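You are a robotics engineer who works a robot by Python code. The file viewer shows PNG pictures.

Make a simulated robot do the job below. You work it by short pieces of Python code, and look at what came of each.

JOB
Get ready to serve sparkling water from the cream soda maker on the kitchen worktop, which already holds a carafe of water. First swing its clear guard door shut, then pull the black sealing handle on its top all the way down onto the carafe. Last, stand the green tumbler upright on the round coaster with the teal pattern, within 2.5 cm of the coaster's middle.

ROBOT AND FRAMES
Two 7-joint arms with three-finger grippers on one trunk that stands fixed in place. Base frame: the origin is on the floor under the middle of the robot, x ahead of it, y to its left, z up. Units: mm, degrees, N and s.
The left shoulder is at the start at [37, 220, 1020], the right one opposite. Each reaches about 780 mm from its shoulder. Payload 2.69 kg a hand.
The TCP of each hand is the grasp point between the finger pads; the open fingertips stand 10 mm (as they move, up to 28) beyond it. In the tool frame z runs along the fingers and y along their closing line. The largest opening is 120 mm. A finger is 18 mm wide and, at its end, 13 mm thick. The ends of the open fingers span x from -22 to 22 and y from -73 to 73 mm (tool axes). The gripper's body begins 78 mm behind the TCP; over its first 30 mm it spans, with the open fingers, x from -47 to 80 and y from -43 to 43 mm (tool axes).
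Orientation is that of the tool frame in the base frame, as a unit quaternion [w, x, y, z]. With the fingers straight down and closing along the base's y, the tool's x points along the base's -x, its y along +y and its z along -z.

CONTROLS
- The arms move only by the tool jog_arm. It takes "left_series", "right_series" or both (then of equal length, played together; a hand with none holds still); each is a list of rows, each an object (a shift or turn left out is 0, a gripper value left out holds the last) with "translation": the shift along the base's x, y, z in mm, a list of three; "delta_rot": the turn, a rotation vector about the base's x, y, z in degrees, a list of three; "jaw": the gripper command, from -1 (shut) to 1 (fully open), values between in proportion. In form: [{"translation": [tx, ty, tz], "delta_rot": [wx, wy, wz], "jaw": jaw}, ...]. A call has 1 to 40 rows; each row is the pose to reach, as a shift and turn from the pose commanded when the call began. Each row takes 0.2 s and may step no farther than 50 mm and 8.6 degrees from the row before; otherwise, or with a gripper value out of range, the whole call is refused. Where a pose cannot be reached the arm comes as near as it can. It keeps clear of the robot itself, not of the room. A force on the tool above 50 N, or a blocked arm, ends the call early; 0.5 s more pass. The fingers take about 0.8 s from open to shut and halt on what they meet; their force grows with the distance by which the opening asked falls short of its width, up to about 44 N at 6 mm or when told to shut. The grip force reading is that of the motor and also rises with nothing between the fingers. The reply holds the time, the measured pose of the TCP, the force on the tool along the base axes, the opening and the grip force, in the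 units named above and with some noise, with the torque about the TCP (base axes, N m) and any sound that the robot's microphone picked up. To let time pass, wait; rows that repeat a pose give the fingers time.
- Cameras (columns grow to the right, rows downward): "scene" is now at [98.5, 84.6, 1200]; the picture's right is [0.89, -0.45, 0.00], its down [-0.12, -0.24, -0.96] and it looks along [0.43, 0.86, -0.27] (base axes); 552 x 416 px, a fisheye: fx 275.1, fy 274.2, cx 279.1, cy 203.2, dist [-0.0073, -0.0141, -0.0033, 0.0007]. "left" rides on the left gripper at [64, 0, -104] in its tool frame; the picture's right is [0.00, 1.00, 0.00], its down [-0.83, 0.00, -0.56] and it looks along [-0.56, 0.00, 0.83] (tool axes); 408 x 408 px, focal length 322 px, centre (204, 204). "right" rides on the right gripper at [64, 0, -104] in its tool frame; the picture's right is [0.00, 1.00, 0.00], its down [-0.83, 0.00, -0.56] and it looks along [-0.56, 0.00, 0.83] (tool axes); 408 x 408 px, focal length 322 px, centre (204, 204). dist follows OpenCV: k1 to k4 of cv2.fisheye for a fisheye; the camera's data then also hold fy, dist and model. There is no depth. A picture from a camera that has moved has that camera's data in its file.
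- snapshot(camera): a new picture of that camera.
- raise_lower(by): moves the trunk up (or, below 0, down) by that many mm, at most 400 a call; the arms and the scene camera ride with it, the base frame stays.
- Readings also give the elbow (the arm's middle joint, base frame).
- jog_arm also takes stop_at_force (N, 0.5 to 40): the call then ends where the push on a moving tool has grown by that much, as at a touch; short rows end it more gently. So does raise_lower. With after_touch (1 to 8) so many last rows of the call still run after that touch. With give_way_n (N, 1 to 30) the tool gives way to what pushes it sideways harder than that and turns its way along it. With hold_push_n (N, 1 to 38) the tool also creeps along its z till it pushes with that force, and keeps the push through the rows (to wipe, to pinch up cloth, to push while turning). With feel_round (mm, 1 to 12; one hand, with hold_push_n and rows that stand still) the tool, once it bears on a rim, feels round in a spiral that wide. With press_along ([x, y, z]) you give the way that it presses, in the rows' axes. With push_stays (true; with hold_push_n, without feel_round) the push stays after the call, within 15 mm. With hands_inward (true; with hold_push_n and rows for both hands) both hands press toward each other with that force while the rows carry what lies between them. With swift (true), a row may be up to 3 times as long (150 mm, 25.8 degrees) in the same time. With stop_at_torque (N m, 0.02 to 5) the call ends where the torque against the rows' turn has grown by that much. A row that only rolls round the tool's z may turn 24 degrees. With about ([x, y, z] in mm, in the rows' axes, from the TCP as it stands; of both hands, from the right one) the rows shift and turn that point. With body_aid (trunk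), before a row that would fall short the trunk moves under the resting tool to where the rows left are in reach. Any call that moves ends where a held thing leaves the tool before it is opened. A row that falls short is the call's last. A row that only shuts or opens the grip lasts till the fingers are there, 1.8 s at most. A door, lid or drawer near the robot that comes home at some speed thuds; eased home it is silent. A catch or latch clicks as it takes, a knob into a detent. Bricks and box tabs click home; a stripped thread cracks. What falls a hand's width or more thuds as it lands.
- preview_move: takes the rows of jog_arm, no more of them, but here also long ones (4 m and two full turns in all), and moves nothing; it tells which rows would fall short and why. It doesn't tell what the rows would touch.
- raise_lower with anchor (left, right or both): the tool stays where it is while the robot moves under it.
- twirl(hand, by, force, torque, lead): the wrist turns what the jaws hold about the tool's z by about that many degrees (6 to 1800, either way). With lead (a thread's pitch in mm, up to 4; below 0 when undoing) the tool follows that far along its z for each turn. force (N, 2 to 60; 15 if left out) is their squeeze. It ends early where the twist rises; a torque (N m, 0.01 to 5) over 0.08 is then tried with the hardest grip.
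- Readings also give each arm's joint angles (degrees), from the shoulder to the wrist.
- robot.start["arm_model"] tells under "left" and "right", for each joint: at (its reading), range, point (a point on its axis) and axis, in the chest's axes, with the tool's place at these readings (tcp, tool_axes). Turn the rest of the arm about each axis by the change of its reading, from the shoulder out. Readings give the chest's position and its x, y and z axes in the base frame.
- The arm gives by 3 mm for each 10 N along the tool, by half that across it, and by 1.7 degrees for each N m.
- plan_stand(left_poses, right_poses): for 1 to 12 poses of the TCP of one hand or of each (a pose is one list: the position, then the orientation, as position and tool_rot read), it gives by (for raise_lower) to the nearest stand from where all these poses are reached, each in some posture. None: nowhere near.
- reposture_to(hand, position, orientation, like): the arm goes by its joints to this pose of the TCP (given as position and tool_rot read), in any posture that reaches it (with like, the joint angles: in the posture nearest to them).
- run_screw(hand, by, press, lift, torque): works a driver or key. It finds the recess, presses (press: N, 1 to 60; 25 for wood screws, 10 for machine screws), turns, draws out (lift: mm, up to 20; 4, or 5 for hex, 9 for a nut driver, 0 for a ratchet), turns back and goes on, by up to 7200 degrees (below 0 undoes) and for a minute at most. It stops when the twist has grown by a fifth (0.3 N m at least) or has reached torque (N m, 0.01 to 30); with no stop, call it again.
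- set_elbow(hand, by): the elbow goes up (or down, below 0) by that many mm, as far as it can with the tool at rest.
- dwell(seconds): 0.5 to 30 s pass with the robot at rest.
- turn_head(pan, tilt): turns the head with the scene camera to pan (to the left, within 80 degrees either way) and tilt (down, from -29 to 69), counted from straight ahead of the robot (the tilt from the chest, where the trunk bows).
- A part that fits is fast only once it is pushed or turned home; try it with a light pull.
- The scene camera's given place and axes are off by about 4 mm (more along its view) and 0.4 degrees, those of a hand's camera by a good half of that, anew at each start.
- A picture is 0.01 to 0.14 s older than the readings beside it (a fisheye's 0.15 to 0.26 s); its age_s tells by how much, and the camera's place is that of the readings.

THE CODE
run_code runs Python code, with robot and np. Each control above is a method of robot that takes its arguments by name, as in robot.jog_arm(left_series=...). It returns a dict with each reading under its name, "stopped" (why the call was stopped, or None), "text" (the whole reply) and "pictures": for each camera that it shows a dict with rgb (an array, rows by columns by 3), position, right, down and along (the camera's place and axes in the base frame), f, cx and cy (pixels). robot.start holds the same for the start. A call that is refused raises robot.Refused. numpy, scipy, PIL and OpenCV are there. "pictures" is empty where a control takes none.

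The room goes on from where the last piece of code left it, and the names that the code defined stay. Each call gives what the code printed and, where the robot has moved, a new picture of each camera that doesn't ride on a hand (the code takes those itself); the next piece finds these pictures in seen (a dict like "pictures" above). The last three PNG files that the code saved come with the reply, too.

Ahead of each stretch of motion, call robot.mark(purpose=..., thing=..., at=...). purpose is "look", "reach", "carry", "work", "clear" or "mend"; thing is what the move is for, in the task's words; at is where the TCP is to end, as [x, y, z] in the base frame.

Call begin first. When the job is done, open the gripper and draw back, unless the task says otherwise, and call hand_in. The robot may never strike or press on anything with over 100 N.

Request:
begin()

```text
The code runs in /workdir/runs/start0.
clock: 0.0
left_position: [339.9, 220.3, 1137.4]
left_tool_rot: [0.0, 0.0, 1.0, 0.0]
left_wrist_force: [-0.7, 0.8, 0.9]
left_torque: [0.01, -0.02, 0.04]
left_grip_width: 120.0
left_gripper_force: 0.1
left_joint angles: [169.6, 39.0, 72.3, 84.4, -45.8, -115.1, 48.4]
left_elbow: [169.1, 380.7, 1224.4]
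right_position: [344.2, -220.1, 1136.5]
right_tool_rot: [0.0, -0.001, 1.0, 0.0]
right_wrist_force: [-0.6, 0.3, 0.7]
right_torque: [0.0, 0.01, 0.01]
right_grip_width: 120.0
right_gripper_force: 0.1
right_joint angles: [169.6, 38.3, 71.4, 83.5, -45.9, -114.7, 47.3]
right_elbow: [167.5, -380.9, 1227.2]
trunk travel left (down, up): [-386.0, 52.0]
chest position: [18.5, -0.7, 1027.7]
chest axes: [[0.939, 0.0, -0.3439], [0.0, 1.0, 0.0], [0.3439, 0.0, 0.939]]
head pan, tilt: [63.4, 15.9]
at 0 s; pictures: scene
```

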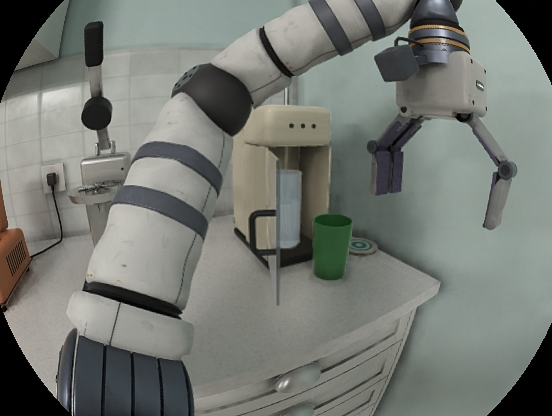

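```python
import json
from PIL import Image
print(robot.start.keys())
print(robot.start['arm_model'])
print(robot.start['text'])
def save(p,name,s=2):
    im=Image.fromarray(p['rgb']); im=im.resize((im.width*s,im.height*s),Image.LANCZOS); im.save(name)
r=robot.snapshot(camera='scene'); S0=r['pictures']['scene']
print({k:v for k,v in S0.items() if k!='rgb'})
save(S0,'s0.png',3)
r=robot.snapshot(camera='left'); L0=r['pictures']['left']; save(L0,'l0.png')
print({k:v for k,v in L0.items() if k!='rgb'})
r=robot.snapshot(camera='right'); R0=r['pictures']['right']; save(R0,'r0.png')
```

```text
dict_keys(['stopped', 'text', 'clock', 'left_position', 'left_tool_rot', 'left_wrist_force', 'left_torque', 'left_grip_width', 'left_gripper_force', 'left_joint angles', 'left_elbow', 'right_position', 'right_tool_rot', 'right_wrist_force', 'right_torque', 'right_grip_width', 'right_gripper_force', 'right_joint angles', 'right_elbow', 'trunk travel left (down, up)', 'chest position', 'chest axes', 'head pan, tilt', 'pictures', 'arm_model'])
{'left': {'at': [169.6, 38.98, 72.33, 84.43, -45.79, -115.14, 48.37], 'range': [[-66.0, 170.0], [-23.0, 147.0], [-147.0, 147.0], [2.0, 144.0], [-164.0, 164.0], [-115.0, 115.0], [-172.0, 172.0]], 'point': [[20.0, 154.2, 0.0], [20.0, 220.2, 0.0], [32.3, 275.2, 66.8], [72.4, 382.4, 237.8], [111.2, 344.0, 310.0], [187.7, 220.4, 420.9], [206.7, 220.4, 369.2]], 'axis': [[0.0, -1.0, 0.0], [-0.9836, 0.0, 0.1806], [-0.1404, -0.629, -0.7646], [0.9027, 0.236, -0.3599], [-0.4185, 0.6761, -0.6064], [-0.7013, -0.6648, -0.2573], [-0.3447, 0.0003, 0.9387]], 'slides': [False, False, False, False, False, False, False], 'tcp': [263.7, 220.4, 214.0], 'tool_axes': [[-0.9387, -0.0007, -0.3447], [-0.0005, 1.0, -0.0005], [0.3447, -0.0003, -0.9387]]}, 'right': {'at': [169.6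, 38.34, 71.35, 83.46, -45.9, -114.73, 47.31], 'range': [[-66.0, 170.0], [-23.0, 147.0], [-147.0, 147.0], [2.0, 144.0], [-164.0, 164.0], [-115.0, 115.0], [-172.0, 172.0]], 'point': [[20.0, -154.2, 0.0], [20.0, -220.2, 0.0], [32.4, -274.4, 67.4], [73.2, -379.8, 239.4], [113.1, -342.2, 311.4], [192.5, -220.2, 422.0], [211.4, -220.2, 370.3]], 'axis': [[0.0, -1.0, 0.0], [0.9836, 0.0, -0.1806], [0.1416, -0.6204, 0.7714], [-0.8961, 0.2508, 0.3662], [0.434, 0.6676, 0.6049], [0.6903, -0.6779, 0.2529], [0.3442, 0.0002, -0.9389]], 'slides': [False, False, False, False, False, False, False], 'tcp': [268.3, -220.2, 215.0], 'tool_axes': [[-0.9389, -0.0001, -0.3442], [-0.0002, 1.0, 0.0001], [0.3442, 0.0002, -0.9389]]}}
clock: 0.0
left_position: [339.9, 220.3, 1137.4]
left_tool_rot: [0.0, 0.0, 1.0, 0.0]
left_wrist_force: [-0.7, 0.8, 0.9]
left_torque: [0.01, -0.02, 0.04]
left_grip_width: 120.0
left_gripper_force: 0.1
left_joint angles: [169.6, 39.0, 72.3, 84.4, -45.8, -115.1, 48.4]
left_elbow: [169.1, 380.7, 1224.4]
right_position: [344.2, -220.1, 1136.5]
right_tool_rot: [0.0, -0.001, 1.0, 0.0]
right_wrist_force: [-0.6, 0.3, 0.7]
right_torque: [0.0, 0.01, 0.01]
right_grip_width: 120.0
right_gripper_force: 0.1
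right_joint angles: [169.6, 38.3, 71.4, 83.5, -45.9, -114.7, 47.3]
right_elbow: [167.5, -380.9, 1227.2]
trunk travel left (down, up): [-386.0, 52.0]
chest position: [18.5, -0.7, 1027.7]
chest axes: [[0.939, 0.0, -0.3439], [0.0, 1.0, 0.0], [0.3439, 0.0, 0.939]]
head pan, tilt: [63.4, 15.9]
{'position': array([  98.5,   84.6, 1200. ]), 'right': array([ 0.8944, -0.4472,  0.    ]), 'down': array([-0.1221, -0.2443, -0.962 ]), 'along': array([ 0.4302,  0.8604, -0.2731]), 'f': 275.1, 'cx': 279.1, 'cy': 203.2, 'fy': 274.2, 'dist': array([-0.0073, -0.0141, -0.0033,  0.0007]), 'model': 'fisheye', 'age_s': 0.233}
{'position': array([ 275.5,  223. , 1241.5]), 'right': array([2.8e-03, 1.0e+00, 7.0e-04]), 'down': array([ 0.8298, -0.0028,  0.558 ]), 'along': array([ 0.558 , -0.001 , -0.8299]), 'f': 322.1, 'cx': 204.0, 'cy': 204.0, 'age_s': 0.024}
at 0 s; pictures: s0.png, l0.png, r0.png
```

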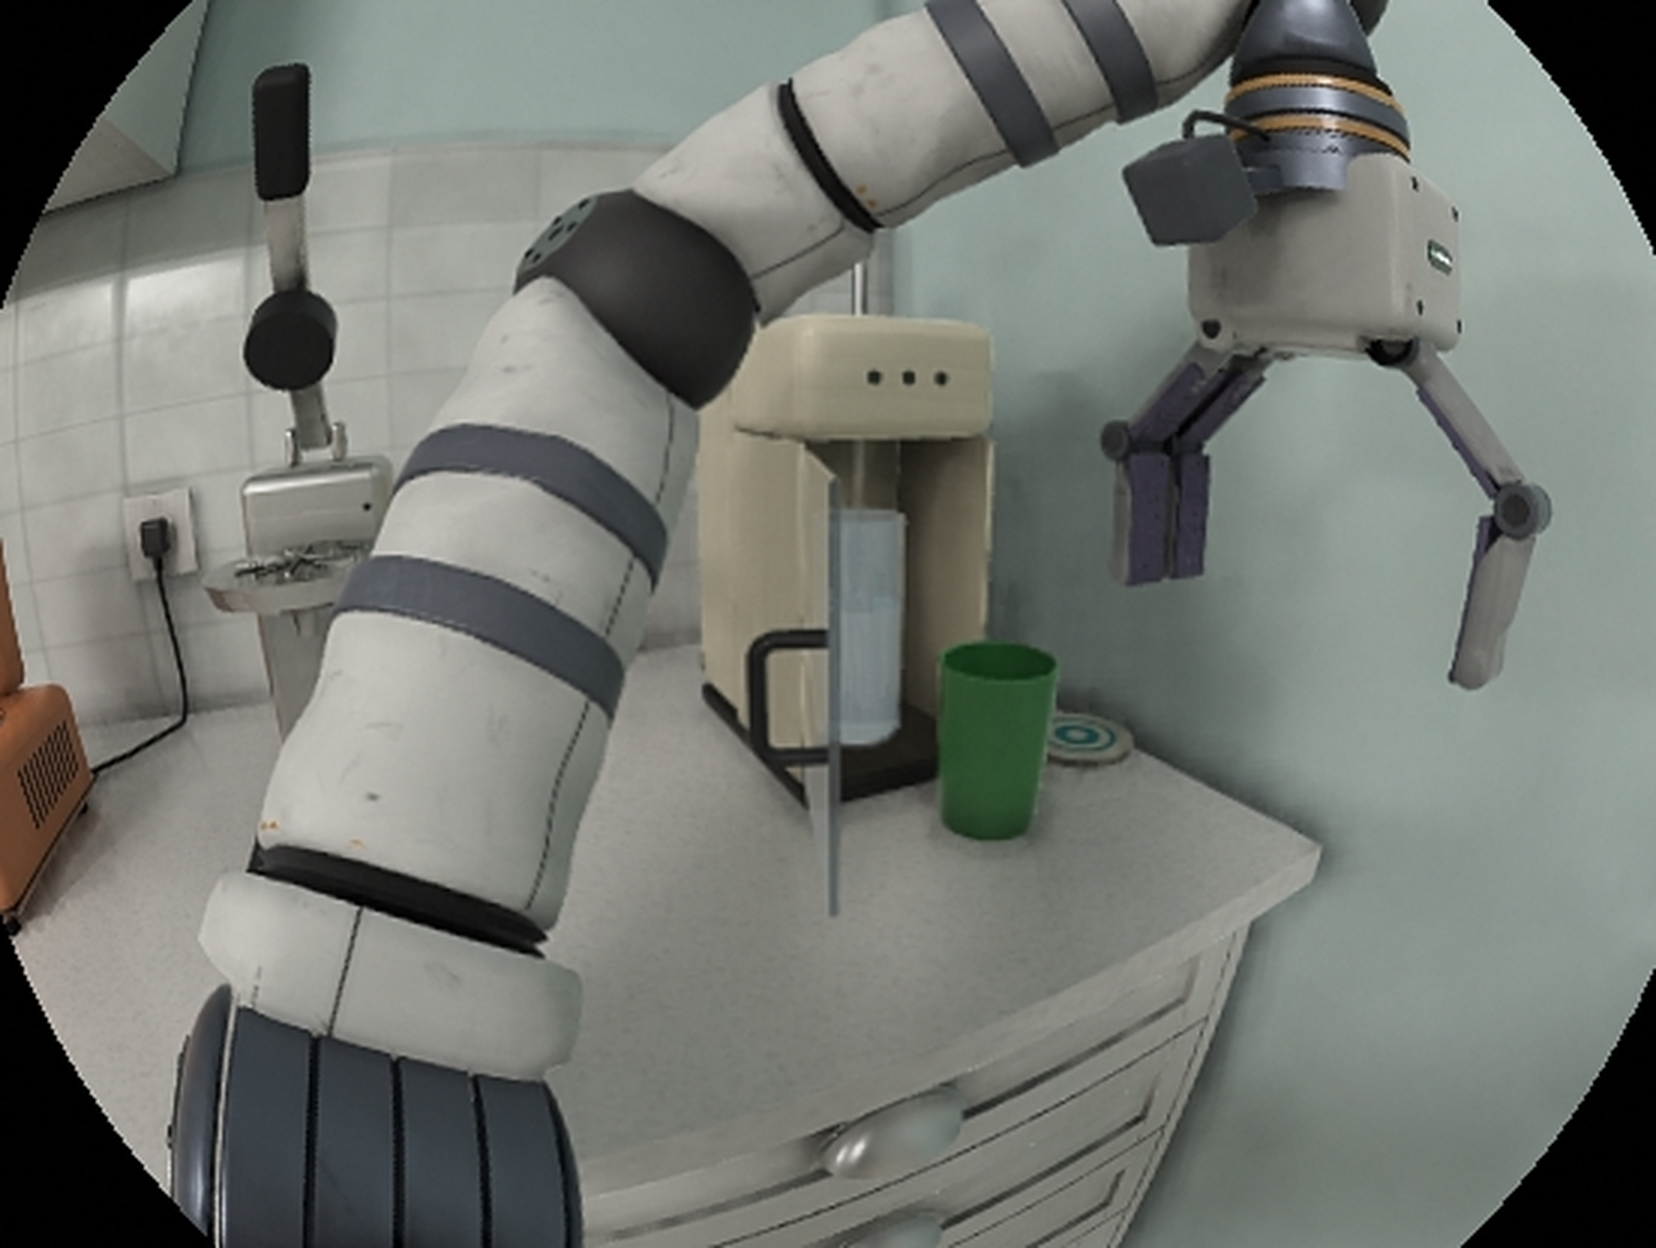

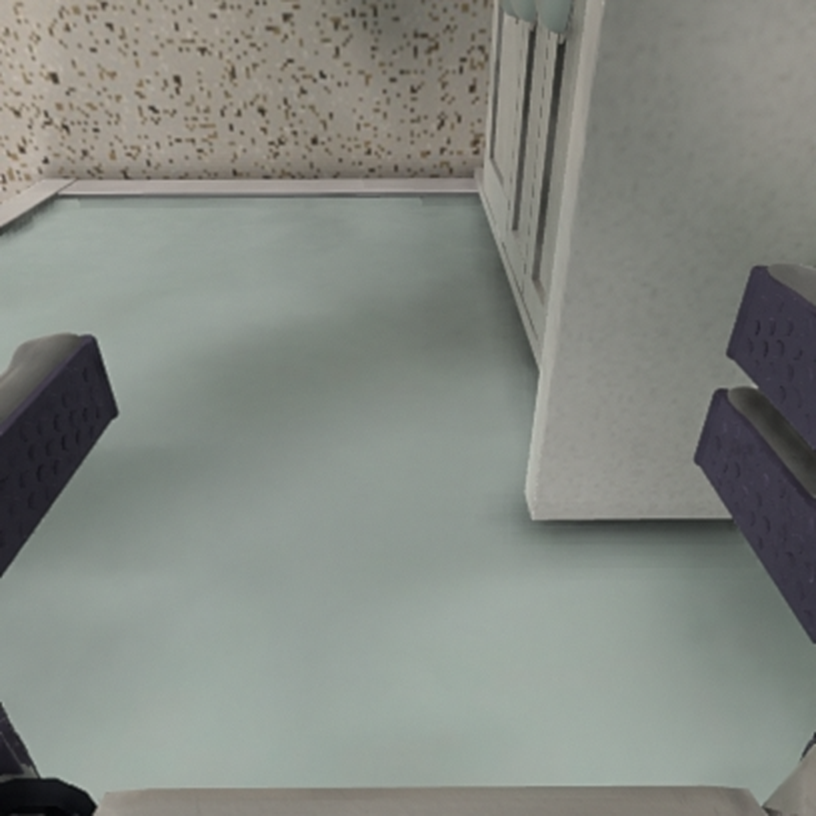

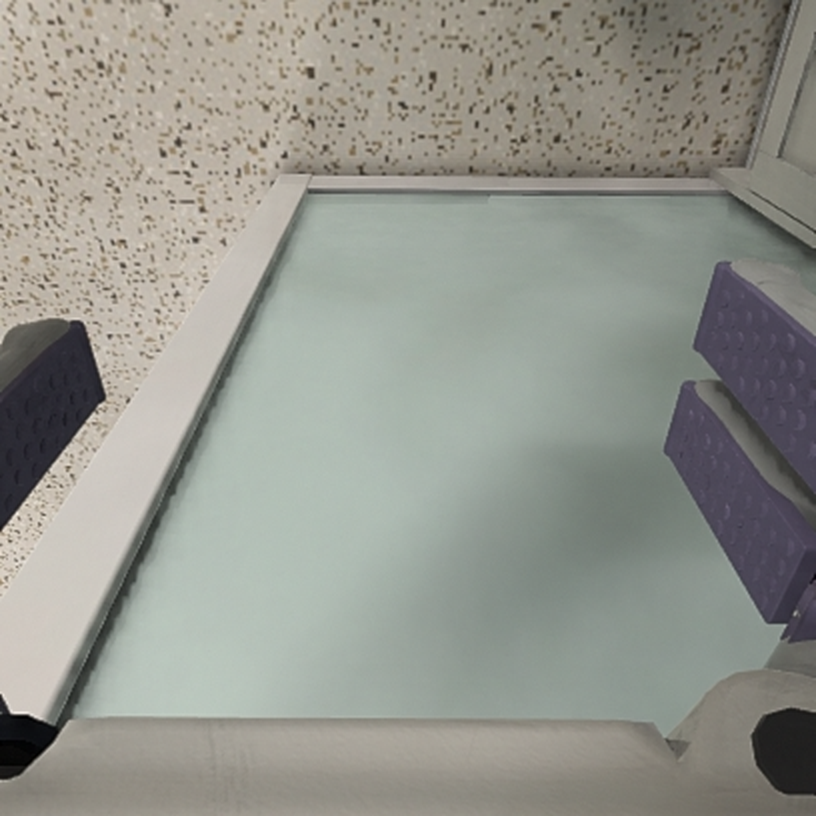

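```python
import cv2
from scipy.spatial.transform import Rotation as Rot
def ray(p,u,v):
    if p.get('model')=='fisheye':
        K=np.array([[p['f'],0,p['cx']],[0,p['fy'],p['cy']],[0,0,1]])
        x=(u-p['cx'])/p['f']; y=(v-p['cy'])/p['fy']; td=np.hypot(x,y); t=td; k=p['dist']
        for i in range(30):
            t=td/(1+k[0]*t**2+k[1]*t**4+k[2]*t**6+k[3]*t**8)
        d=np.array([np.sin(t)*x/td,np.sin(t)*y/td,np.cos(t)])
    else:
        d=np.array([(u-p['cx'])/p['f'],(v-p['cy'])/p['f'],1]); d/=np.linalg.norm(d)
    return np.array(p['position'],float), d[0]*p['right']+d[1]*p['down']+d[2]*p['along']
def proj(p,X):
    d=np.array(X,float)-p['position']; x,y,z=d@p['right'],d@p['down'],d@p['along']
    if p.get('model')=='fisheye':
        r=np.hypot(x,y); t=np.arctan2(r,z); k=p['dist']; td=t*(1+k[0]*t**2+k[1]*t**4+k[2]*t**6+k[3]*t**8)
        return np.array([p['cx']+p['f']*td*x/r,p['cy']+p['fy']*td*y/r])
    return np.array([p['cx']+p['f']*x/z,p['cy']+p['f']*y/z])
def onz(p,u,v,z):
    o,d=ray(p,u,v); return o+d*(z-o[2])/d[2]
def onplane(p,u,v,ax,val):
    o,d=ray(p,u,v); return o+d*(val-o[ax])/d[ax]
def tri(*obs):
    A=np.zeros((3,3));b=np.zeros(3);rs=[]
    for p,u,v in obs:
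        o,d=ray(p,u,v); d=d/np.linalg.norm(d); M=np.eye(3)-np.outer(d,d); A+=M;b+=M@o; rs.append((o,M))
    X=np.linalg.solve(A,b); return X,[round(float(np.linalg.norm(M@(X-o))),1) for o,M in rs]
np.set_printoptions(precision=1,suppress=True)
print(tri((S0,1322/3,848/3),(L0,534/2,519/2)))
print('wall',onz(L0,300/2,180/2,0),onz(L0,480/2,180/2,0))
def crop(p,box,name,s=6):
    im=Image.fromarray(p['rgb']).crop(box); im=im.resize((im.width*s,im.height*s),Image.BICUBIC); im.save(name)
crop(S0,(220,70,400,320),'c.png',6)
```

```text
(array([598.2, 313.7, 902.6]), [1.6, 1.6])
wall [594.3  20.4   0. ] [595.3 358.1   0. ]
at 0 s; pictures: c.png
```

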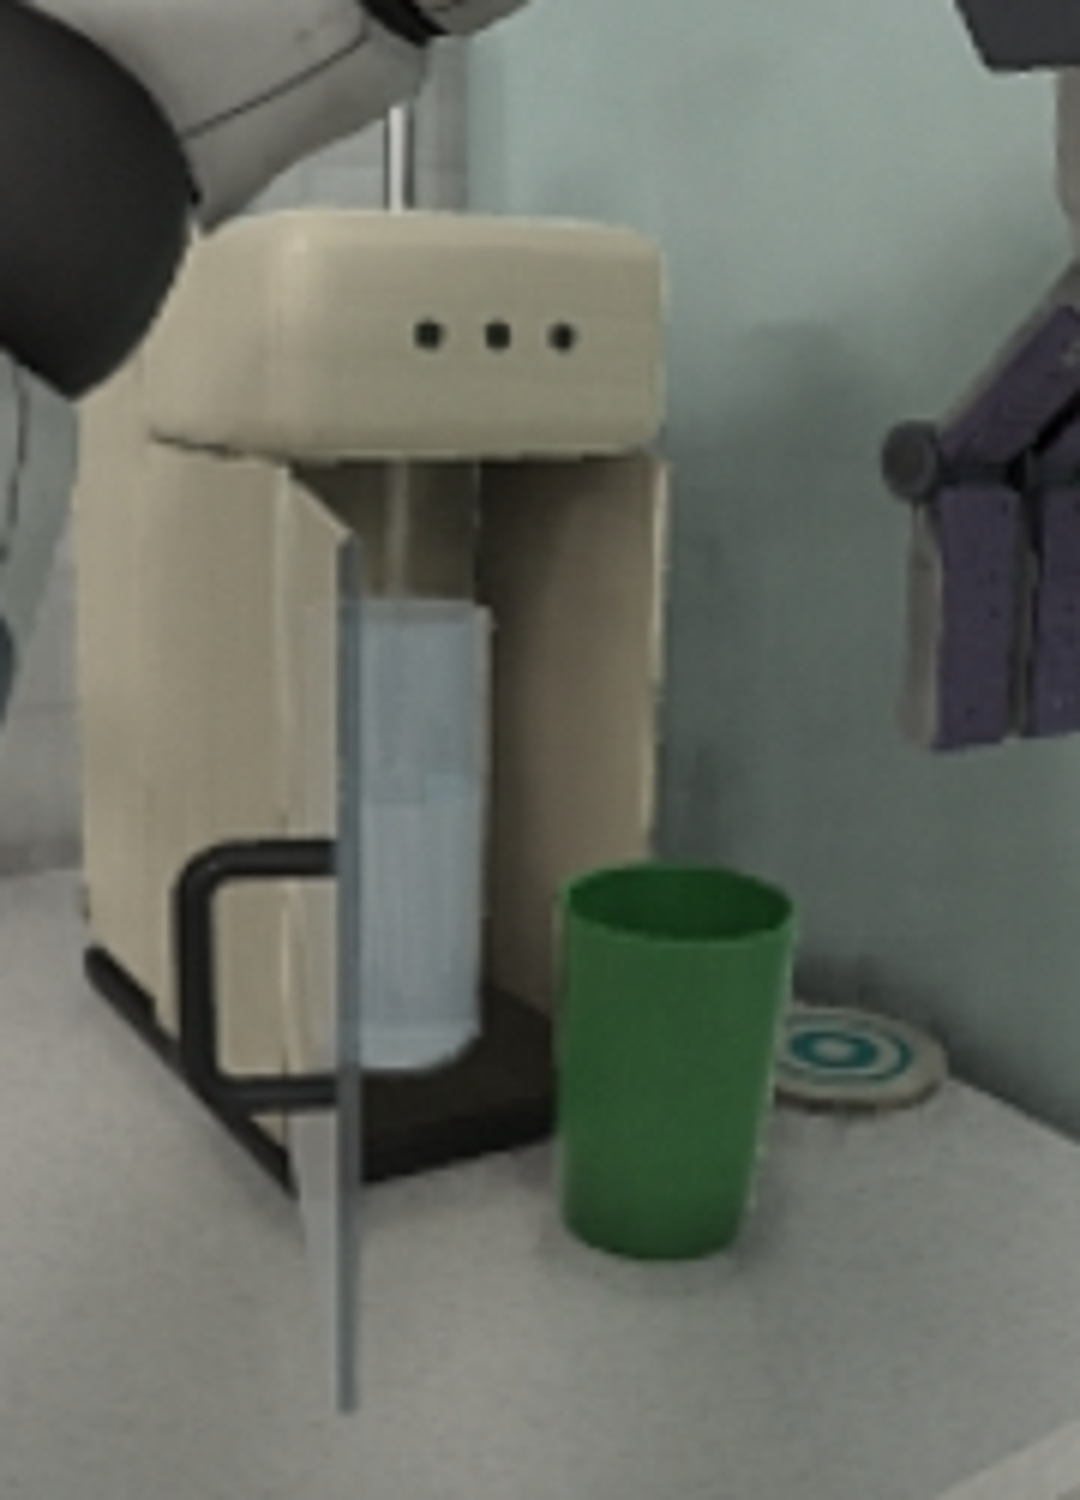

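```python
def c(u,v): return (220+u/6-0.5,70+v/6-0.5)
Z=901
for n,(u,v,z) in dict(coaster=(835,1050,Z+5),coasterR=(950,1065,Z+5),coasterF=(860,1105,Z+5),cupfront=(655,1260,Z),cupL=(562,1225,Z),cupR=(745,1225,Z),baseFL=(305,1200,Z),baseBL=(85,965,Z),baseFmid=(555,1135,Z),doorbot=(347,1412,Z+22)).items():
    print(n,onz(S0,*c(u,v),z))
for n,(u,v) in dict(backwall=(130/3,720/3),backwall2=(680/3,645/3),edge=(600/3,1170/3),wall=(1200/3,780/3)).items(): print(n,onz(S0,u,v,Z))
def atdist(p,u,v,xy):
    o,d=ray(p,u,v); t=np.dot(np.array(xy)-o[:2],d[:2])/np.dot(d[:2],d[:2]); return o+t*d
```

```text
coaster [570.3 562.2 906. ]
coasterR [604.  523.2 906. ]
coasterF [542.1 515.1 906. ]
cupfront [403.5 467.5 901. ]
cupL [388.7 503.4 901. ]
cupR [445.6 470.4 901. ]
baseFL [315.8 561.7 901. ]
baseBL [315.6 821.5 901. ]
baseFmid [424.5 563.8 901. ]
doorbot [259.6 413.3 923. ]
backwall [-339.2  974.7  901. ]
backwall2 [337.8 973.  901. ]
edge [ 99.8 307.2 901. ]
wall [605.3 445.  901. ]
at 0 s; pictures: none, as the robot has not moved
```

```python
cup=np.array([421,490.])
for n,(u,v,xy) in dict(cuptop=(677,900,cup),cuptopL=(560,900,cup),cuptopR=(795,905,cup),doortop=(350,540,(260,413)),hingetop=(290,462,(316,560)),headtop=(310,218,(325,565)),rodbase=(398,210,(395,680)),hbar_top=(195,860,(230,445)),hbar_bot=(200,1090,(230,445))).items():
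    print(n,atdist(S0,*c(u,v),xy))
print(onplane(S0,*c(665,460),1,562),onplane(S0,*c(285,462),1,562),onplane(S0,*c(497,335),1,562), onplane(S0,*c(398,210),0,395),onplane(S0,*c(398,105),0,395))
def toolR(az,pitch,roll=0):
    # pitch: degrees below the horizontal; roll 0: camera below
    a,p=np.radians(az),np.radians(pitch)
    z=np.array([np.cos(a)*np.cos(p),np.sin(a)*np.cos(p),-np.sin(p)]); y=np.array([-np.sin(a),np.cos(a),0]); x=np.cross(y,z)
    return Rot.from_matrix(np.c_[x,y,z])*Rot.from_rotvec([0,0,np.radians(roll)])
def q2R(q): return Rot.from_quat([q[1],q[2],q[3],q[0]])
def R2q(R): q=R.as_quat(); return [float(q[3]),float(q[0]),float(q[1]),float(q[2])]
cmdP=np.array(robot.start['left_position']); cmdR=q2R(robot.start['left_tool_rot'])
def rows_of(poses):
    out=[]
    for ps in poses:
        d={'translation':[float(x) for x in (np.array(ps[0])-cmdP)],'delta_rot':[float(x) for x in (ps[1]*cmdR.inv()).as_rotvec(degrees=True)]}
        if len(ps)>2 and ps[2] is not None: d['jaw']=float(ps[2])
        out.append(d)
    return out
Rg=toolR(55,45)
G=np.array([421,490,985.]); pre=G-Rg.apply([0,0,1])*130
print(pre)
r=robot.preview_move(left_series=rows_of([(pre,Rg),(G,Rg),([510,390,1000],Rg),([555,545,995],Rg)])); print(r)
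```

```text
cuptop [ 419.5  491.2 1022.4]
cuptopL [ 387.3  512.7 1020.9]
cuptopR [ 448.4  464.8 1024. ]
doortop [ 260.6  412.7 1156.9]
hingetop [ 313.   561.3 1163.6]
headtop [ 322.4  566.2 1242. ]
rodbase [ 410.1  672.  1255.9]
hbar_top [ 233.7  443.6 1077. ]
hbar_bot [ 233.   443.9 1014.7]
[ 460.7  562.  1161. ] [ 311.6  562.  1163.6] [ 389.2  562.  1204.6] [ 395.   643.6 1253.2] [ 395.   643.6 1294.3]
[ 368.3  414.7 1076.9]
{'stopped': None, 'text': 'left hand would fall short: row 1 (row 1: joint 1, 6 at its end (1 is at the shoulder); short by 80.0 mm and 27.0 degrees; another posture of the arm reaches the last pose; with body_aid the robot looks for a place from which the rows are in reach)', 'left hand would fall short': 'row 1 (row 1: joint 1, 6 at its end (1 is at the shoulder); short by 80.0 mm and 27.0 degrees; another posture of the arm reaches the last pose; with body_aid the robot looks for a place from which the rows are in reach)', 'pictures': {}}
at 0 s; pictures: scene
```

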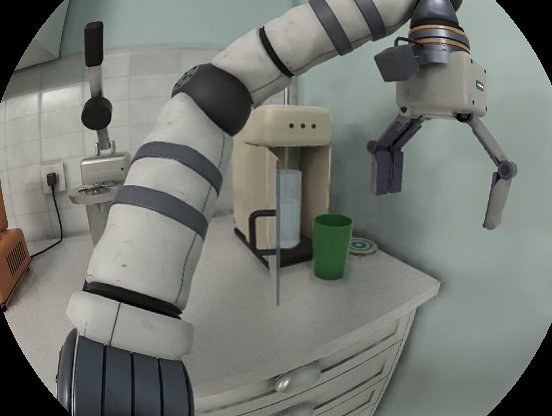

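```python
from scipy.optimize import least_squares
AM=robot.start['arm_model']['left']
q0=np.array(AM['at']); lo,hi=np.array(AM['range']).T
PT=np.array(AM['point']); AX=np.array(AM['axis']); AX/=np.linalg.norm(AX,axis=1)[:,None]
chP=np.array(robot.start['chest position']); chR=np.array(robot.start['chest axes']).T
TA=np.array(AM['tool_axes']).T
def rv(a,t):
    K=np.array([[0,-a[2],a[1]],[a[2],0,-a[0]],[-a[1],a[0],0]]); return np.eye(3)+np.sin(t)*K+(1-np.cos(t))*K@K
def fk(q,dz=0):
    R=chR.copy(); t=chP+np.array([0,0,dz]); pts=[]
    for i in range(7):
        pts.append(R@PT[i]+t)
        Ri=rv(AX[i],np.radians(q[i]-q0[i])); t=t+R@(PT[i]-Ri@PT[i]); R=R@Ri
    return R@np.array(AM['tcp'])+t, R@TA, np.array(pts)
print(fk(q0))
def ik(P,R,qi,w=0.02,dz=0):
    Rm=R.as_matrix()
    def f(q):
        p,r,_=fk(q,dz); return np.r_[p-P,Rot.from_matrix(r@Rm.T).as_rotvec(degrees=True)*4,w*(q-qi)]
    s=least_squares(f,np.clip(qi,lo+.01,hi-.01),bounds=(lo,hi),max_nfev=60); return s.x,np.linalg.norm(s.fun[:6])
def allik(P,R,n=40,dz=0):
    rng=np.random.default_rng(0); out=[]
    for i in range(n):
        q,e=ik(np.array(P,float),R,rng.uniform(lo,hi),0.005,dz)
        if e<1 and all(np.abs(q-o).max()>12 for o in out): out.append(q)
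    out.sort(key=lambda q:(q[5]>0,fk(q,dz)[2][3][2]))
    for q in out: print(q,'elbow',fk(q,dz)[2][3])
    return out
for P in (pre,G,[555,545,995]):
    print(P); allik(P,Rg)
```

```text
(array([ 339.7,  219.7, 1138. ]), array([[-1., -0.,  0.],
       [-0.,  1., -0.],
       [-0., -0., -1.]]), array([[  37.3,  153.5, 1020.8],
       [  37.3,  219.5, 1020.8],
       [  71.8,  274.5, 1079.3],
       [ 168.3,  381.7, 1226.1],
       [ 229.5,  343.3, 1280.5],
       [ 339.5,  219.7, 1358.4],
       [ 339.6,  219.7, 1303.3]]))
[ 368.3  414.7 1076.9]
[  -7.2  113.2 -115.4  120.3 -100.6 -115.    90.7] elbow [ 111.4  477.  1138.3]
[   9.6  118.5 -136.3  120.3  -95.4 -105.5   92.2] elbow [  86.   465.9 1170.8]
[ 105.6  -23.  -147.   120.3  -85.2  104.6  145.8] elbow [ 312.4  120.  1022.9]
[421. 490. 985.]
[  83.9   -3.3 -147.   115.2  126.3 -108.3  -19.2] elbow [309.3 218.4 913.1]
[  92.8   74.7  135.5  115.2 -131.3 -113.2   73.1] elbow [ 135.   495.1 1011.5]
[ -66.   102.   -69.4  115.2 -126.2 -108.2   77.4] elbow [ 122.9  498.8 1036.7]
[ 114.5   78.   110.1  115.2 -126.1 -108.1   77.4] elbow [ 122.7  498.9 1037.1]
[ 139.8   78.6   81.5  115.2 -122.2 -103.6   80.7] elbow [ 113.4  499.4 1059.5]
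[ -18.2  103.3 -123.5  115.2 -118.6  -98.9   83.4] elbow [ 105.2  497.5 1081.7]
[ 170.    75.2   46.7  115.2 -116.9  -96.5   84.7] elbow [ 101.5  495.7 1092.8]
[170.  -16.  -46.7 115.2  53.3 -15.2 -18.9] elbow [ 197.5  159.1 1258.1]
[  86.    -6.3 -144.2  115.2  -56.6  105.1  158.4] elbow [312.4 204.  922.6]
[  89.1   73.6  140.1  115.2   47.3  114.4 -108.1] elbow [ 138.2  493.7 1005.3]
[ 113.    77.9  111.8  115.2   53.6  108.4 -102.8] elbow [ 123.4  498.7 1035.7]
[140.1  78.6  81.2 115.2  57.9 103.5 -99.3] elbow [ 113.3  499.4 1059.7]
[170.   75.2  46.7 115.2  63.1  96.5 -95.3] elbow [ 101.5  495.7 1092.8]
[ 160.4  -23.   -58.2  115.2 -105.4   26.3  145.8] elbow [ 226.3  127.9 1224.5]
[555, 545, 995]
[ 112.5   56.   114.3   70.8 -139.   -93.7   57.5] elbow [ 220.8  446.5 1040.1]
[ -60.1  122.7  -78.3   70.8 -132.8  -90.5   60.8] elbow [ 214.2  449.7 1057.2]
[ 123.    57.6   96.5   70.8 -130.3  -89.1   62. ] elbow [ 211.8  450.3 1064.1]
[ 141.9   55.9   65.    70.8 -115.8  -79.6   68.2] elbow [ 200.3  446.3 1107.9]
[ -26.3  129.3 -137.6   70.8 -104.1  -70.8   71.5] elbow [ 195.9  432.8 1143.1]
[149.3  -2.2 -51.6  70.8  30.8 -32.2  12.3] elbow [ 274.7  230.3 1191.5]
[164.6  30.2   1.6  70.8 -70.9 -47.   70.3] elbow [ 206.9  365.3 1209.4]
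[155.    3.3 -39.8  70.8   5.8 -29.5  28.2] elbow [ 258.1  254.4 1209.6]
[161.9  15.2 -20.3  70.8 -37.4 -33.6  55.5] elbow [ 230.5  305.3 1223.1]
[  97.2   48.3  144.5   70.8   22.1  100.5 -133.7] elbow [243.3 425.9 997.4]
[ 107.1   54.3  124.    70.8   35.6   96.1 -125.6] elbow [ 226.9  442.2 1026.6]
[ 119.6   57.3  102.3   70.8   47.    90.6 -119.4] elbow [ 214.5  449.6 1056.4]
[ 135.3   57.2   76.3   70.8   58.9   83.3 -113.9] elbow [ 203.8  449.4 1091.8]
[ 148.7   53.5   52.6   70.8   70.3   75.1 -109.9] elbow [ 197.4  440.3 1126.7]
[ 155.7   49.2   38.    70.8   78.6   68.7 -108. ] elbow [ 195.6  428.6 1150.6]
[ -22.3  132.7 -147.    70.8   81.7   66.2 -107.6] elbow [ 195.5  423.  1159.1]
[ 149.5   -2.   -51.1   70.8 -150.    32.1 -167.1] elbow [ 274.1  231.2 1192.3]
[ 152.9    1.   -44.3   70.8 -164.    30.2 -158.4] elbow [ 264.6  244.4 1203.3]
[ 164.3   33.2    6.1   70.8  104.    50.1 -108.5] elbow [ 203.7  376.2 1203.4]
at 0 s; pictures: none, as the robot has not moved
```

```python
def s3(u,v): return (u/3-.5,v/3-.5)
T0=np.array(robot.start['left_position'])
for n,(u,v,ax,val) in dict(knuckleR=(1550,512,0,340),knuckleRc=(1518,510,0,330),tipR=(1470,688,0,332),knuckleL=(1115,440,0,318),tipL=(1130,585,0,318),rootR=(1392,352,0,328),
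    camBL=(1152,245,1,235),camTL=(1122,172,1,235),camTR=(1240,138,1,205),camBR=(1222,238,1,205),camR=(1257,205,1,205),camF=(1192,158,1,205),cable=(1188,115,1,220),
    bodyBL=(1190,330,0,310),bodyTR=(1460,200,1,177),bodyBR=(1460,345,1,177),bodyTopF=(1385,155,1,177),wristL=(1228,110,0,325),wristR=(1408,130,0,355)).items():
    X=onplane(S0,*s3(u,v),ax,val)-T0; print(n,np.array([-X[0],X[1],-X[2]]))
_,_,pts=fk(q0)
print([proj(S0,p)*3 for p in pts])
def dline(p,u,v,a,b):
    o,d=ray(p,u,v); n=np.cross(d,b-a); return abs(np.dot(o-a,n))/np.linalg.norm(n)
for uv in [(335,605),(620,700),(260,850),(545,930),(200,930),(580,1050)]: print('upper',dline(S0,*s3(*uv),pts[1],pts[3]))
for uv in [(780,85),(875,230),(930,0),(1020,165),(1120,122),(635,190),(760,320)]: print('fore',dline(S0,*s3(*uv),pts[3],pts[5]))
for uv in [(1228,110),(1408,130)]: print('wr',dline(S0,*s3(*uv),pts[5],pts[6]))
print('press',onz(S0,*s3(300,800),901),'orange',onz(S0,*s3(85,815),901),onz(S0,*s3(15,930),901))
```

```text
knuckleR [ -0.1 -78.7 -45.1]
knuckleRc [  9.9 -70.9 -44.4]
tipR [  7.9 -64.6   7.6]
knuckleL [ 21.9  78.8 -45.1]
tipL [21.9 66.4  6.7]
rootR [ 11.9 -27.  -82.4]
camBL [  74.4   14.7 -103.3]
camTL [  85.3   14.7 -121.6]
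camTR [  72.9  -15.3 -129.7]
camBR [  82.5  -15.3 -101.5]
camR [  67.1  -15.3 -113.2]
camF [  92.8  -15.3 -118.9]
cable [  74.8   -0.3 -138.1]
bodyBL [ 29.9  38.  -84.7]
bodyTR [ -10.8  -43.3 -134.3]
bodyBR [ -5.5 -43.3 -88. ]
bodyTopF [  45.8  -43.3 -130.7]
wristL [  14.9   30.4 -164. ]
wristR [ -15.1  -24.7 -160.3]
[array([ 413. , 1415.2]), array([ 371.9, 1201.6]), array([416.8, 890.7]), array([641.8, 316. ]), array([841.6, 160.8]), array([1301.5,  -30.9]), array([1323.4,  104.5])]
upper 49.341264177515995
upper 34.244299727673145
upper 46.089812545944085
upper 30.132598085718698
upper 55.750342384156255
upper 45.00485232905921
fore 40.52354006827016
fore 18.841575577666898
fore 39.91503487474388
fore 23.169746735895984
fore 25.007963992063
fore 39.46006002921127
fore 24.69037437093967
wr 33.57464366936175
wr 28.233171973498187
press [-73.1 718.6 901. ] orange [-307.9  737.2  901. ] [-311.8  551.6  901. ]
at 0 s; pictures: none, as the robot has not moved
```

```python
from scipy.spatial.transform import Slerp
def boxpts(a,b,st=12):
    g=[np.linspace(a[i],b[i],max(2,int(abs(b[i]-a[i])/st)+1)) for i in range(3)]
    return np.array(np.meshgrid(*g)).reshape(3,-1).T
def handparts(w):
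    h=w/2; tip=10+18*np.sqrt(max(0,1-(w/120)**2))
    return {'fing':np.r_[boxpts((-22,h,tip-55),(22,h+13,tip)),boxpts((-9,-h-13,tip-55),(9,-h,tip))],
     'knuck':np.r_[boxpts((-22,h,tip-64),(22,h+19,tip-46)),boxpts((-10,-h-19,tip-64),(10,-h,tip-46))],
     'body':boxpts((-47,-43,-140),(47,43,-78)),'cam':boxpts((47,-16,-138),(93,16,-100))}
def sdbox(P,a,b):
    a=np.array(a,float);b=np.array(b,float);d=np.abs(P-(a+b)/2)-(b-a)/2
    return np.linalg.norm(np.maximum(d,0),axis=1)+np.minimum(d.max(axis=1),0)
def sdcyl(P,c,r,z0,z1):
    d=np.c_[np.linalg.norm(P[:,:2]-np.array(c)[:2],axis=1)-r,np.abs(P[:,2]-(z0+z1)/2)-(z1-z0)/2]
    return np.linalg.norm(np.maximum(d,0),axis=1)+np.minimum(d.max(axis=1),0)
E=dict(hinge=np.array([313,557.]),door=110,cup=(419,490),L=153,mx=(312,464),my=562,top=1245)
def env(P,**kw):
    e={**E,**kw}; a=np.radians(e['door']); u=np.array([np.cos(a),-np.sin(a)]); n=np.array([-np.sin(a),-np.cos(a)])
    Q=np.c_[(P[:,:2]-e['hinge'])@u,(P[:,:2]-e['hinge'])@n,P[:,2]]
    o={'wall':607-P[:,0],'top':sdbox(P,(-900,310,0),(607,975,901)),'mach':sdbox(P,(e['mx'][0],e['my'],900),(e['mx'][1],825,e['top'])),
       'door':sdbox(Q,(0,-3,922),(e['L'],3,1162)),'dhandle':sdbox(Q,(118,0,1008),(142,45,1084)),'press':sdbox(P,(-170,520,900),(10,850,1500))}
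    if e['cup'] is not None: o['cup']=sdcyl(P,e['cup'],39,900,1023)
    return o
def clear(q,w=120,n=4,dz=0,**kw):
    p,R,pts=fk(q,dz); res=[]
    parts={k:(v@R.T+p,0) for k,v in handparts(w).items()}
    t=np.linspace(0,1,14)[:,None]
    parts['upper']=(pts[1]+(pts[3]-pts[1])*t,45); parts['fore']=(pts[3]+(pts[5]-pts[3])*t,40); parts['wrist']=(pts[5]+(p-140*R[:,2]-pts[5])*t,38)
    for k,(P,r) in parts.items():
        for o,d in env(P,**kw).items(): res.append((round(float(d.min()-r)),k,o))
    return sorted(res)[:n]
def interp(P0,R0,P1,R1,n):
    s=Slerp([0,1],Rot.concatenate([R0,R1])); return [(np.array(P0)+(np.array(P1)-P0)*t,s(t)) for t in np.linspace(0,1,n+1)[1:]]
def sim(poses,q,show=True,w=120,dz=0,**kw):
    for ps in poses:
        q,e=ik(np.array(ps[0],float),ps[1],q,0.05,dz)
        if show: print(np.array(ps[0]),q.round(),round(e,1),fk(q,dz)[2][3].round(),clear(q,w,3,dz,**kw))
    return q,e
G=np.array([419,490,995.])
for az in (0,30,60,90):
  for pit in (55,65,75,85):
    R=toolR(az,pit); pre=G-R.apply([0,0,1])*90
    q,e=sim(interp(cmdP,cmdR,pre,R,8),q0,False); q2,e2=sim(interp(pre,R,G,R,4),q,False)
    print(az,pit,q.round(),round(e),q2.round(),round(e2),fk(q2)[2][3].round(),clear(q,n=1,cup=None),clear(q2,n=2,cup=None))
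```

```text
0 55 [ 170.   88.   78.   99.  -87. -103.   10.] 0 [162.  90.  70. 100. -91. -86.  10.] 0 [  62.  511. 1036.] [(-17, 'wrist', 'door')] [(-30, 'wrist', 'door'), (-29, 'fore', 'door')]
0 65 [ 170.   78.   73.   86.  -84. -107.    8.] 0 [161.  82.  67.  91. -86. -93.   9.] 0 [  88.  504. 1067.] [(-7, 'knuck', 'mach')] [(-27, 'fore', 'door'), (-7, 'knuck', 'mach')]
0 75 [ 169.   66.   65.   71.  -79. -110.    3.] 0 [161.  73.  62.  81. -81. -98.   6.] 0 [ 115.  491. 1097.] [(-7, 'knuck', 'mach')] [(-28, 'fore', 'door'), (-7, 'knuck', 'mach')]
0 85 [ 165.   53.   55.   52.  -72. -113.   -6.] 0 [ 162.   63.   53.   70.  -74. -102.    2.] 0 [ 145.  470. 1128.] [(-7, 'knuck', 'mach')] [(-27, 'fore', 'door'), (-7, 'knuck', 'mach')]
30 55 [ 170.   81.   74.  109.  -97. -107.   50.] 0 [ 161.   84.   67.  108. -104.  -93.   49.] 0 [  80.  507. 1057.] [(-2, 'body', 'door')] [(-39, 'fore', 'door'), (-3, 'fing', 'mach')]
30 65 [ 170.   73.   70.   94.  -90. -109.   45.] 0 [162.  78.  64.  97. -95. -97.  45.] 0 [ 100.  499. 1080.] [(-2, 'cam', 'door')] [(-33, 'fore', 'door'), (-3, 'fing', 'mach')]
30 75 [ 169.   64.   63.   77.  -82. -110.   37.] 0 [163.  71.  59.  85. -86. -99.  39.] 0 [ 121.  487. 1106.] [(9, 'fing', 'mach')] [(-32, 'fore', 'door'), (-3, 'fing', 'mach')]
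30 85 [ 166.   52.   54.   54.  -73. -112.   25.] 0 [ 162.   63.   52.   71.  -75. -102.   33.] 0 [ 146.  468. 1131.] [(-2, 'knuck', 'mach')] [(-26, 'fore', 'door'), (-6, 'knuck', 'mach')]
60 55 [ 169.   65.   63.  104.  -98. -112.   85.] 0 [ 162.   72.   58.  104. -107. -102.   82.] 0 [ 119.  488. 1102.] [(6, 'fore', 'door')] [(-42, 'fore', 'door'), (8, 'fore', 'dhandle')]
60 65 [ 169.   62.   62.   90.  -90. -111.   77.] 0 [ 163.   69.   57.   94.  -97. -101.   77.] 0 [ 126.  483. 1112.] [(14, 'fore', 'door')] [(-35, 'fore', 'door'), (15, 'fing', 'mach')]
60 75 [ 169.   57.   58.   74.  -82. -111.   67.] 0 [ 163.   65.   55.   83.  -86. -102.   70.] 0 [ 136.  475. 1124.] [(21, 'fore', 'door')] [(-33, 'fore', 'door'), (15, 'fing', 'mach')]
60 85 [ 165.   50.   52.   53.  -72. -113.   55.] 0 [ 163.   61.   50.   70.  -75. -102.   62.] 0 [ 151.  463. 1138.] [(20, 'fore', 'door')] [(-27, 'fore', 'door'), (16, 'body', 'mach')]
90 55 [ 165.   46.   52.   84.  -89. -114.  108.] 0 [ 162.   56.   47.   90.  -97. -106.  108.] 0 [ 164.  449. 1150.] [(14, 'fore', 'door')] [(-42, 'fore', 'door'), (32, 'fore', 'dhandle')]
90 65 [ 166.   48.   52.   75.  -84. -113.  101.] 0 [ 162.   57.   48.   84.  -90. -104.  103.] 0 [ 159.  454. 1147.] [(15, 'fore', 'door')] [(-34, 'fore', 'door'), (34, 'fore', 'dhandle')]
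90 75 [ 166.   48.   51.   63.  -78. -112.   92.] 0 [ 163.   58.   48.   76.  -82. -103.   97.] 0 [ 157.  456. 1146.] [(17, 'fore', 'door')] [(-27, 'fore', 'door'), (36, 'fore', 'dhandle')]
90 85 [ 164.   46.   49.   48.  -70. -113.   82.] 0 [ 162.   58.   46.   68.  -73. -103.   91.] 0 [ 158.  455. 1146.] [(16, 'fore', 'door')] [(-25, 'fore', 'door'), (32, 'body', 'mach')]
at 0 s; pictures: none, as the robot has not moved
```

```python
def swivel(q,dz=0):
    _,_,pts=fk(q,dz); s,e,w=pts[1],pts[3],pts[5]; a=(w-s)/np.linalg.norm(w-s)
    up=np.array([0,0,1.]); up-=a*(up@a); up/=np.linalg.norm(up); left=np.cross(up,a)
    return np.degrees(np.arctan2((e-s)@left,(e-s)@up))
def iksw(P,R,sw,qi,dz=0):
    Rm=R.as_matrix()
    def f(q):
        p,r,_=fk(q,dz); return np.r_[p-P,Rot.from_matrix(r@Rm.T).as_rotvec(degrees=True)*4,((swivel(q,dz)-sw+180)%360-180)*2]
    s=least_squares(f,qi,max_nfev=60); return s.x,np.linalg.norm(s.fun)
for az,pit in ((60,85),(60,75),(60,65),(90,75),(90,60)):
    R=toolR(az,pit); print('==',az,pit)
    for P in (G-R.apply([0,0,1])*80,G):
        q,_=ik(P,R,q0)
        for sw in (30,15,0,-15,-30):
            q,e=iksw(P,R,sw,q); print(sw,q.round(),round(e),fk(q)[2][3].round(),clear(q,n=2,cup=None))
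        print()
```

```text
== 60 85
30 [177.  30.  -5.  56. -29. -92.  40.] 0 [ 161.  366. 1242.] [(22, 'body', 'mach'), (22, 'fing', 'mach')]
15 [176.  23. -17.  56. -16. -89.  33.] 0 [ 170.  342. 1251.] [(22, 'body', 'mach'), (22, 'fing', 'mach')]
0 [173.  17. -30.  56.  -2. -88.  26.] 0 [ 184.  318. 1254.] [(22, 'body', 'mach'), (22, 'fing', 'mach')]
-15 [169.  12. -42.  56.  11. -89.  19.] 0 [ 201.  297. 1251.] [(22, 'body', 'mach'), (22, 'fing', 'mach')]
-30 [164.   7. -55.  56.  24. -91.  12.] 0 [ 220.  278. 1242.] [(22, 'body', 'mach'), (22, 'fing', 'mach')]

30 [178.  34.  -7.  70. -31. -77.  44.] 0 [ 155.  383. 1233.] [(16, 'body', 'mach'), (16, 'fing', 'mach')]
15 [176.  25. -19.  70. -17. -74.  36.] 0 [ 169.  353. 1245.] [(16, 'body', 'mach'), (16, 'fing', 'mach')]
0 [172.  18. -30.  70.  -2. -72.  26.] 0 [ 188.  322. 1250.] [(16, 'body', 'mach'), (16, 'fing', 'mach')]
-15 [167.  11. -41.  70.  13. -73.  17.] 0 [ 210.  294. 1245.] [(16, 'body', 'mach'), (16, 'fing', 'mach')]
-30 [161.   5. -53.  70.  27. -76.   8.] 0 [ 233.  269. 1233.] [(16, 'body', 'mach'), (16, 'fing', 'mach')]

== 60 75
30 [188.  27.  -6.  75. -36. -78.  49.] 0 [ 119.  354. 1267.] [(32, 'knuck', 'door'), (33, 'fing', 'mach')]
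15 [186.  18. -18.  75. -22. -74.  41.] 0 [ 130.  319. 1280.] [(32, 'knuck', 'door'), (33, 'fing', 'mach')]
0 [182.  10. -29.  75.  -8. -71.  31.] 0 [ 148.  285. 1284.] [(32, 'knuck', 'door'), (33, 'fing', 'mach')]
-15 [177.   3. -41.  75.   7. -71.  21.] 0 [ 170.  253. 1280.] [(32, 'knuck', 'door'), (33, 'fing', 'mach')]
-30 [171.  -3. -53.  75.  22. -74.  11.] 0 [ 195.  227. 1267.] [(32, 'knuck', 'door'), (33, 'fing', 'mach')]

30 [184.  32.  -9.  83. -40. -66.  53.] 0 [ 132.  375. 1250.] [(15, 'fing', 'mach'), (22, 'knuck', 'mach')]
15 [182.  22. -19.  83. -25. -61.  43.] 0 [ 147.  338. 1265.] [(15, 'fing', 'mach'), (22, 'knuck', 'mach')]
0 [178.  14. -29.  83.  -8. -58.  32.] 0 [ 167.  301. 1270.] [(15, 'fing', 'mach'), (22, 'knuck', 'mach')]
-15 [172.   6. -40.  83.   9. -58.  19.] 0 [ 192.  266. 1265.] [(15, 'fing', 'mach'), (22, 'knuck', 'mach')]
-30 [165.  -1. -51.  83.  26. -61.   8.] 0 [ 219.  236. 1250.] [(15, 'fing', 'mach'), (22, 'knuck', 'mach')]

== 60 65
30 [195.  25.  -6.  91. -46. -68.  61.] 0 [  88.  345. 1280.] [(28, 'knuck', 'door'), (35, 'fing', 'door')]
15 [193.  15. -16.  91. -32. -61.  51.] 0 [  98.  302. 1295.] [(28, 'knuck', 'door'), (35, 'fing', 'door')]
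0 [189.   5. -26.  91. -16. -57.  40.] 0 [ 116.  259. 1300.] [(28, 'knuck', 'door'), (35, 'fing', 'door')]
-15 [184.  -3. -37.  91.   1. -55.  26.] 0 [ 140.  219. 1295.] [(28, 'knuck', 'door'), (35, 'fing', 'door')]
-30 [177. -11. -49.  91.  19. -57.  13.] 0 [ 169.  185. 1280.] [(28, 'knuck', 'door'), (35, 'fing', 'door')]

30 [189.  30.  -9.  94. -53. -58.  65.] 0 [ 113.  369. 1260.] [(15, 'fing', 'mach'), (22, 'fore', 'door')]
15 [186.  20. -18.  94. -37. -50.  55.] 0 [ 129.  327. 1277.] [(15, 'fing', 'mach'), (28, 'knuck', 'mach')]
0 [182.  10. -28.  94. -18. -44.  41.] 0 [ 150.  283. 1283.] [(15, 'fing', 'mach'), (28, 'knuck', 'mach')]
-15 [176.   1. -38.  94.   4. -43.  25.] 0 [ 176.  243. 1277.] [(15, 'fing', 'mach'), (28, 'knuck', 'mach')]
-30 [169.  -7. -49.  94.  25. -46.   9.] 0 [ 205.  208. 1260.] [(15, 'fing', 'mach'), (28, 'knuck', 'mach')]

== 90 75
30 [179.  27.   1.  65. -40. -89.  79.] 0 [ 158.  351. 1253.] [(48, 'knuck', 'door'), (50, 'fing', 'door')]
15 [178.  19. -12.  65. -27. -84.  72.] 0 [ 166.  321. 1263.] [(48, 'knuck', 'door'), (50, 'fing', 'door')]
0 [176.  12. -24.  65. -14. -81.  65.] 0 [ 178.  291. 1267.] [(48, 'knuck', 'door'), (50, 'fing', 'door')]
-15 [172.   5. -36.  65.   0. -80.  56.] 0 [ 195.  262. 1263.] [(48, 'knuck', 'door'), (50, 'fing', 'door')]
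-30 [166.  -1. -49.  65.  14. -81.  48.] 0 [ 215.  238. 1253.] [(48, 'knuck', 'door'), (50, 'fing', 'door')]

30 [178.  31.  -3.  76. -43. -76.  83.] 0 [ 157.  373. 1239.] [(26, 'fore', 'door'), (41, 'knuck', 'door')]
15 [176.  23. -15.  76. -29. -70.  75.] 0 [ 170.  338. 1253.] [(39, 'fore', 'door'), (41, 'knuck', 'door')]
0 [173.  14. -26.  76. -14. -67.  66.] 0 [ 187.  303. 1258.] [(41, 'knuck', 'door'), (43, 'fing', 'door')]
-15 [168.   7. -37.  76.   2. -66.  55.] 0 [ 208.  270. 1253.] [(41, 'knuck', 'door'), (43, 'fing', 'door')]
-30 [162.   0. -49.  76.  17. -67.  45.] 0 [ 231.  242. 1239.] [(41, 'knuck', 'door'), (43, 'fing', 'door')]

== 90 60
30 [181.  25.   7.  81. -56. -85.  96.] 0 [ 149.  338. 1264.] [(56, 'fing', 'door'), (59, 'knuck', 'door')]
15 [182.  15.  -5.  81. -44. -77.  89.] 0 [ 153.  299. 1278.] [(56, 'fing', 'door'), (59, 'knuck', 'door')]
0 [180.   6. -16.  81. -30. -71.  81.] 0 [ 163.  259. 1282.] [(56, 'fing', 'door'), (59, 'knuck', 'door')]
-15 [176.  -2. -28.  81. -16. -67.  71.] 0 [ 178.  220. 1278.] [(56, 'fing', 'door'), (59, 'knuck', 'door')]
-30 [171. -10. -40.  81.  -0. -66.  60.] 0 [ 197.  186. 1264.] [(56, 'fing', 'door'), (59, 'knuck', 'door')]

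30 [179.  30.   1.  87. -61. -74.  99.] 0 [ 156.  363. 1247.] [(32, 'fore', 'door'), (43, 'fing', 'door')]
15 [178.  20. -10.  87. -48. -65.  92.] 0 [ 166.  322. 1263.] [(43, 'fing', 'door'), (45, 'knuck', 'door')]
0 [175.  10. -21.  87. -33. -58.  83.] 0 [ 182.  280. 1268.] [(43, 'fing', 'door'), (45, 'knuck', 'door')]
-15 [171.   1. -31.  87. -16. -54.  71.] 0 [ 201.  240. 1263.] [(43, 'fing', 'door'), (45, 'knuck', 'door')]
-30 [165.  -7. -43.  87.   3. -53.  58.] 0 [ 223.  204. 1247.] [(43, 'fing', 'door'), (45, 'knuck', 'door')]
at 0 s; pictures: none, as the robot has not moved
```

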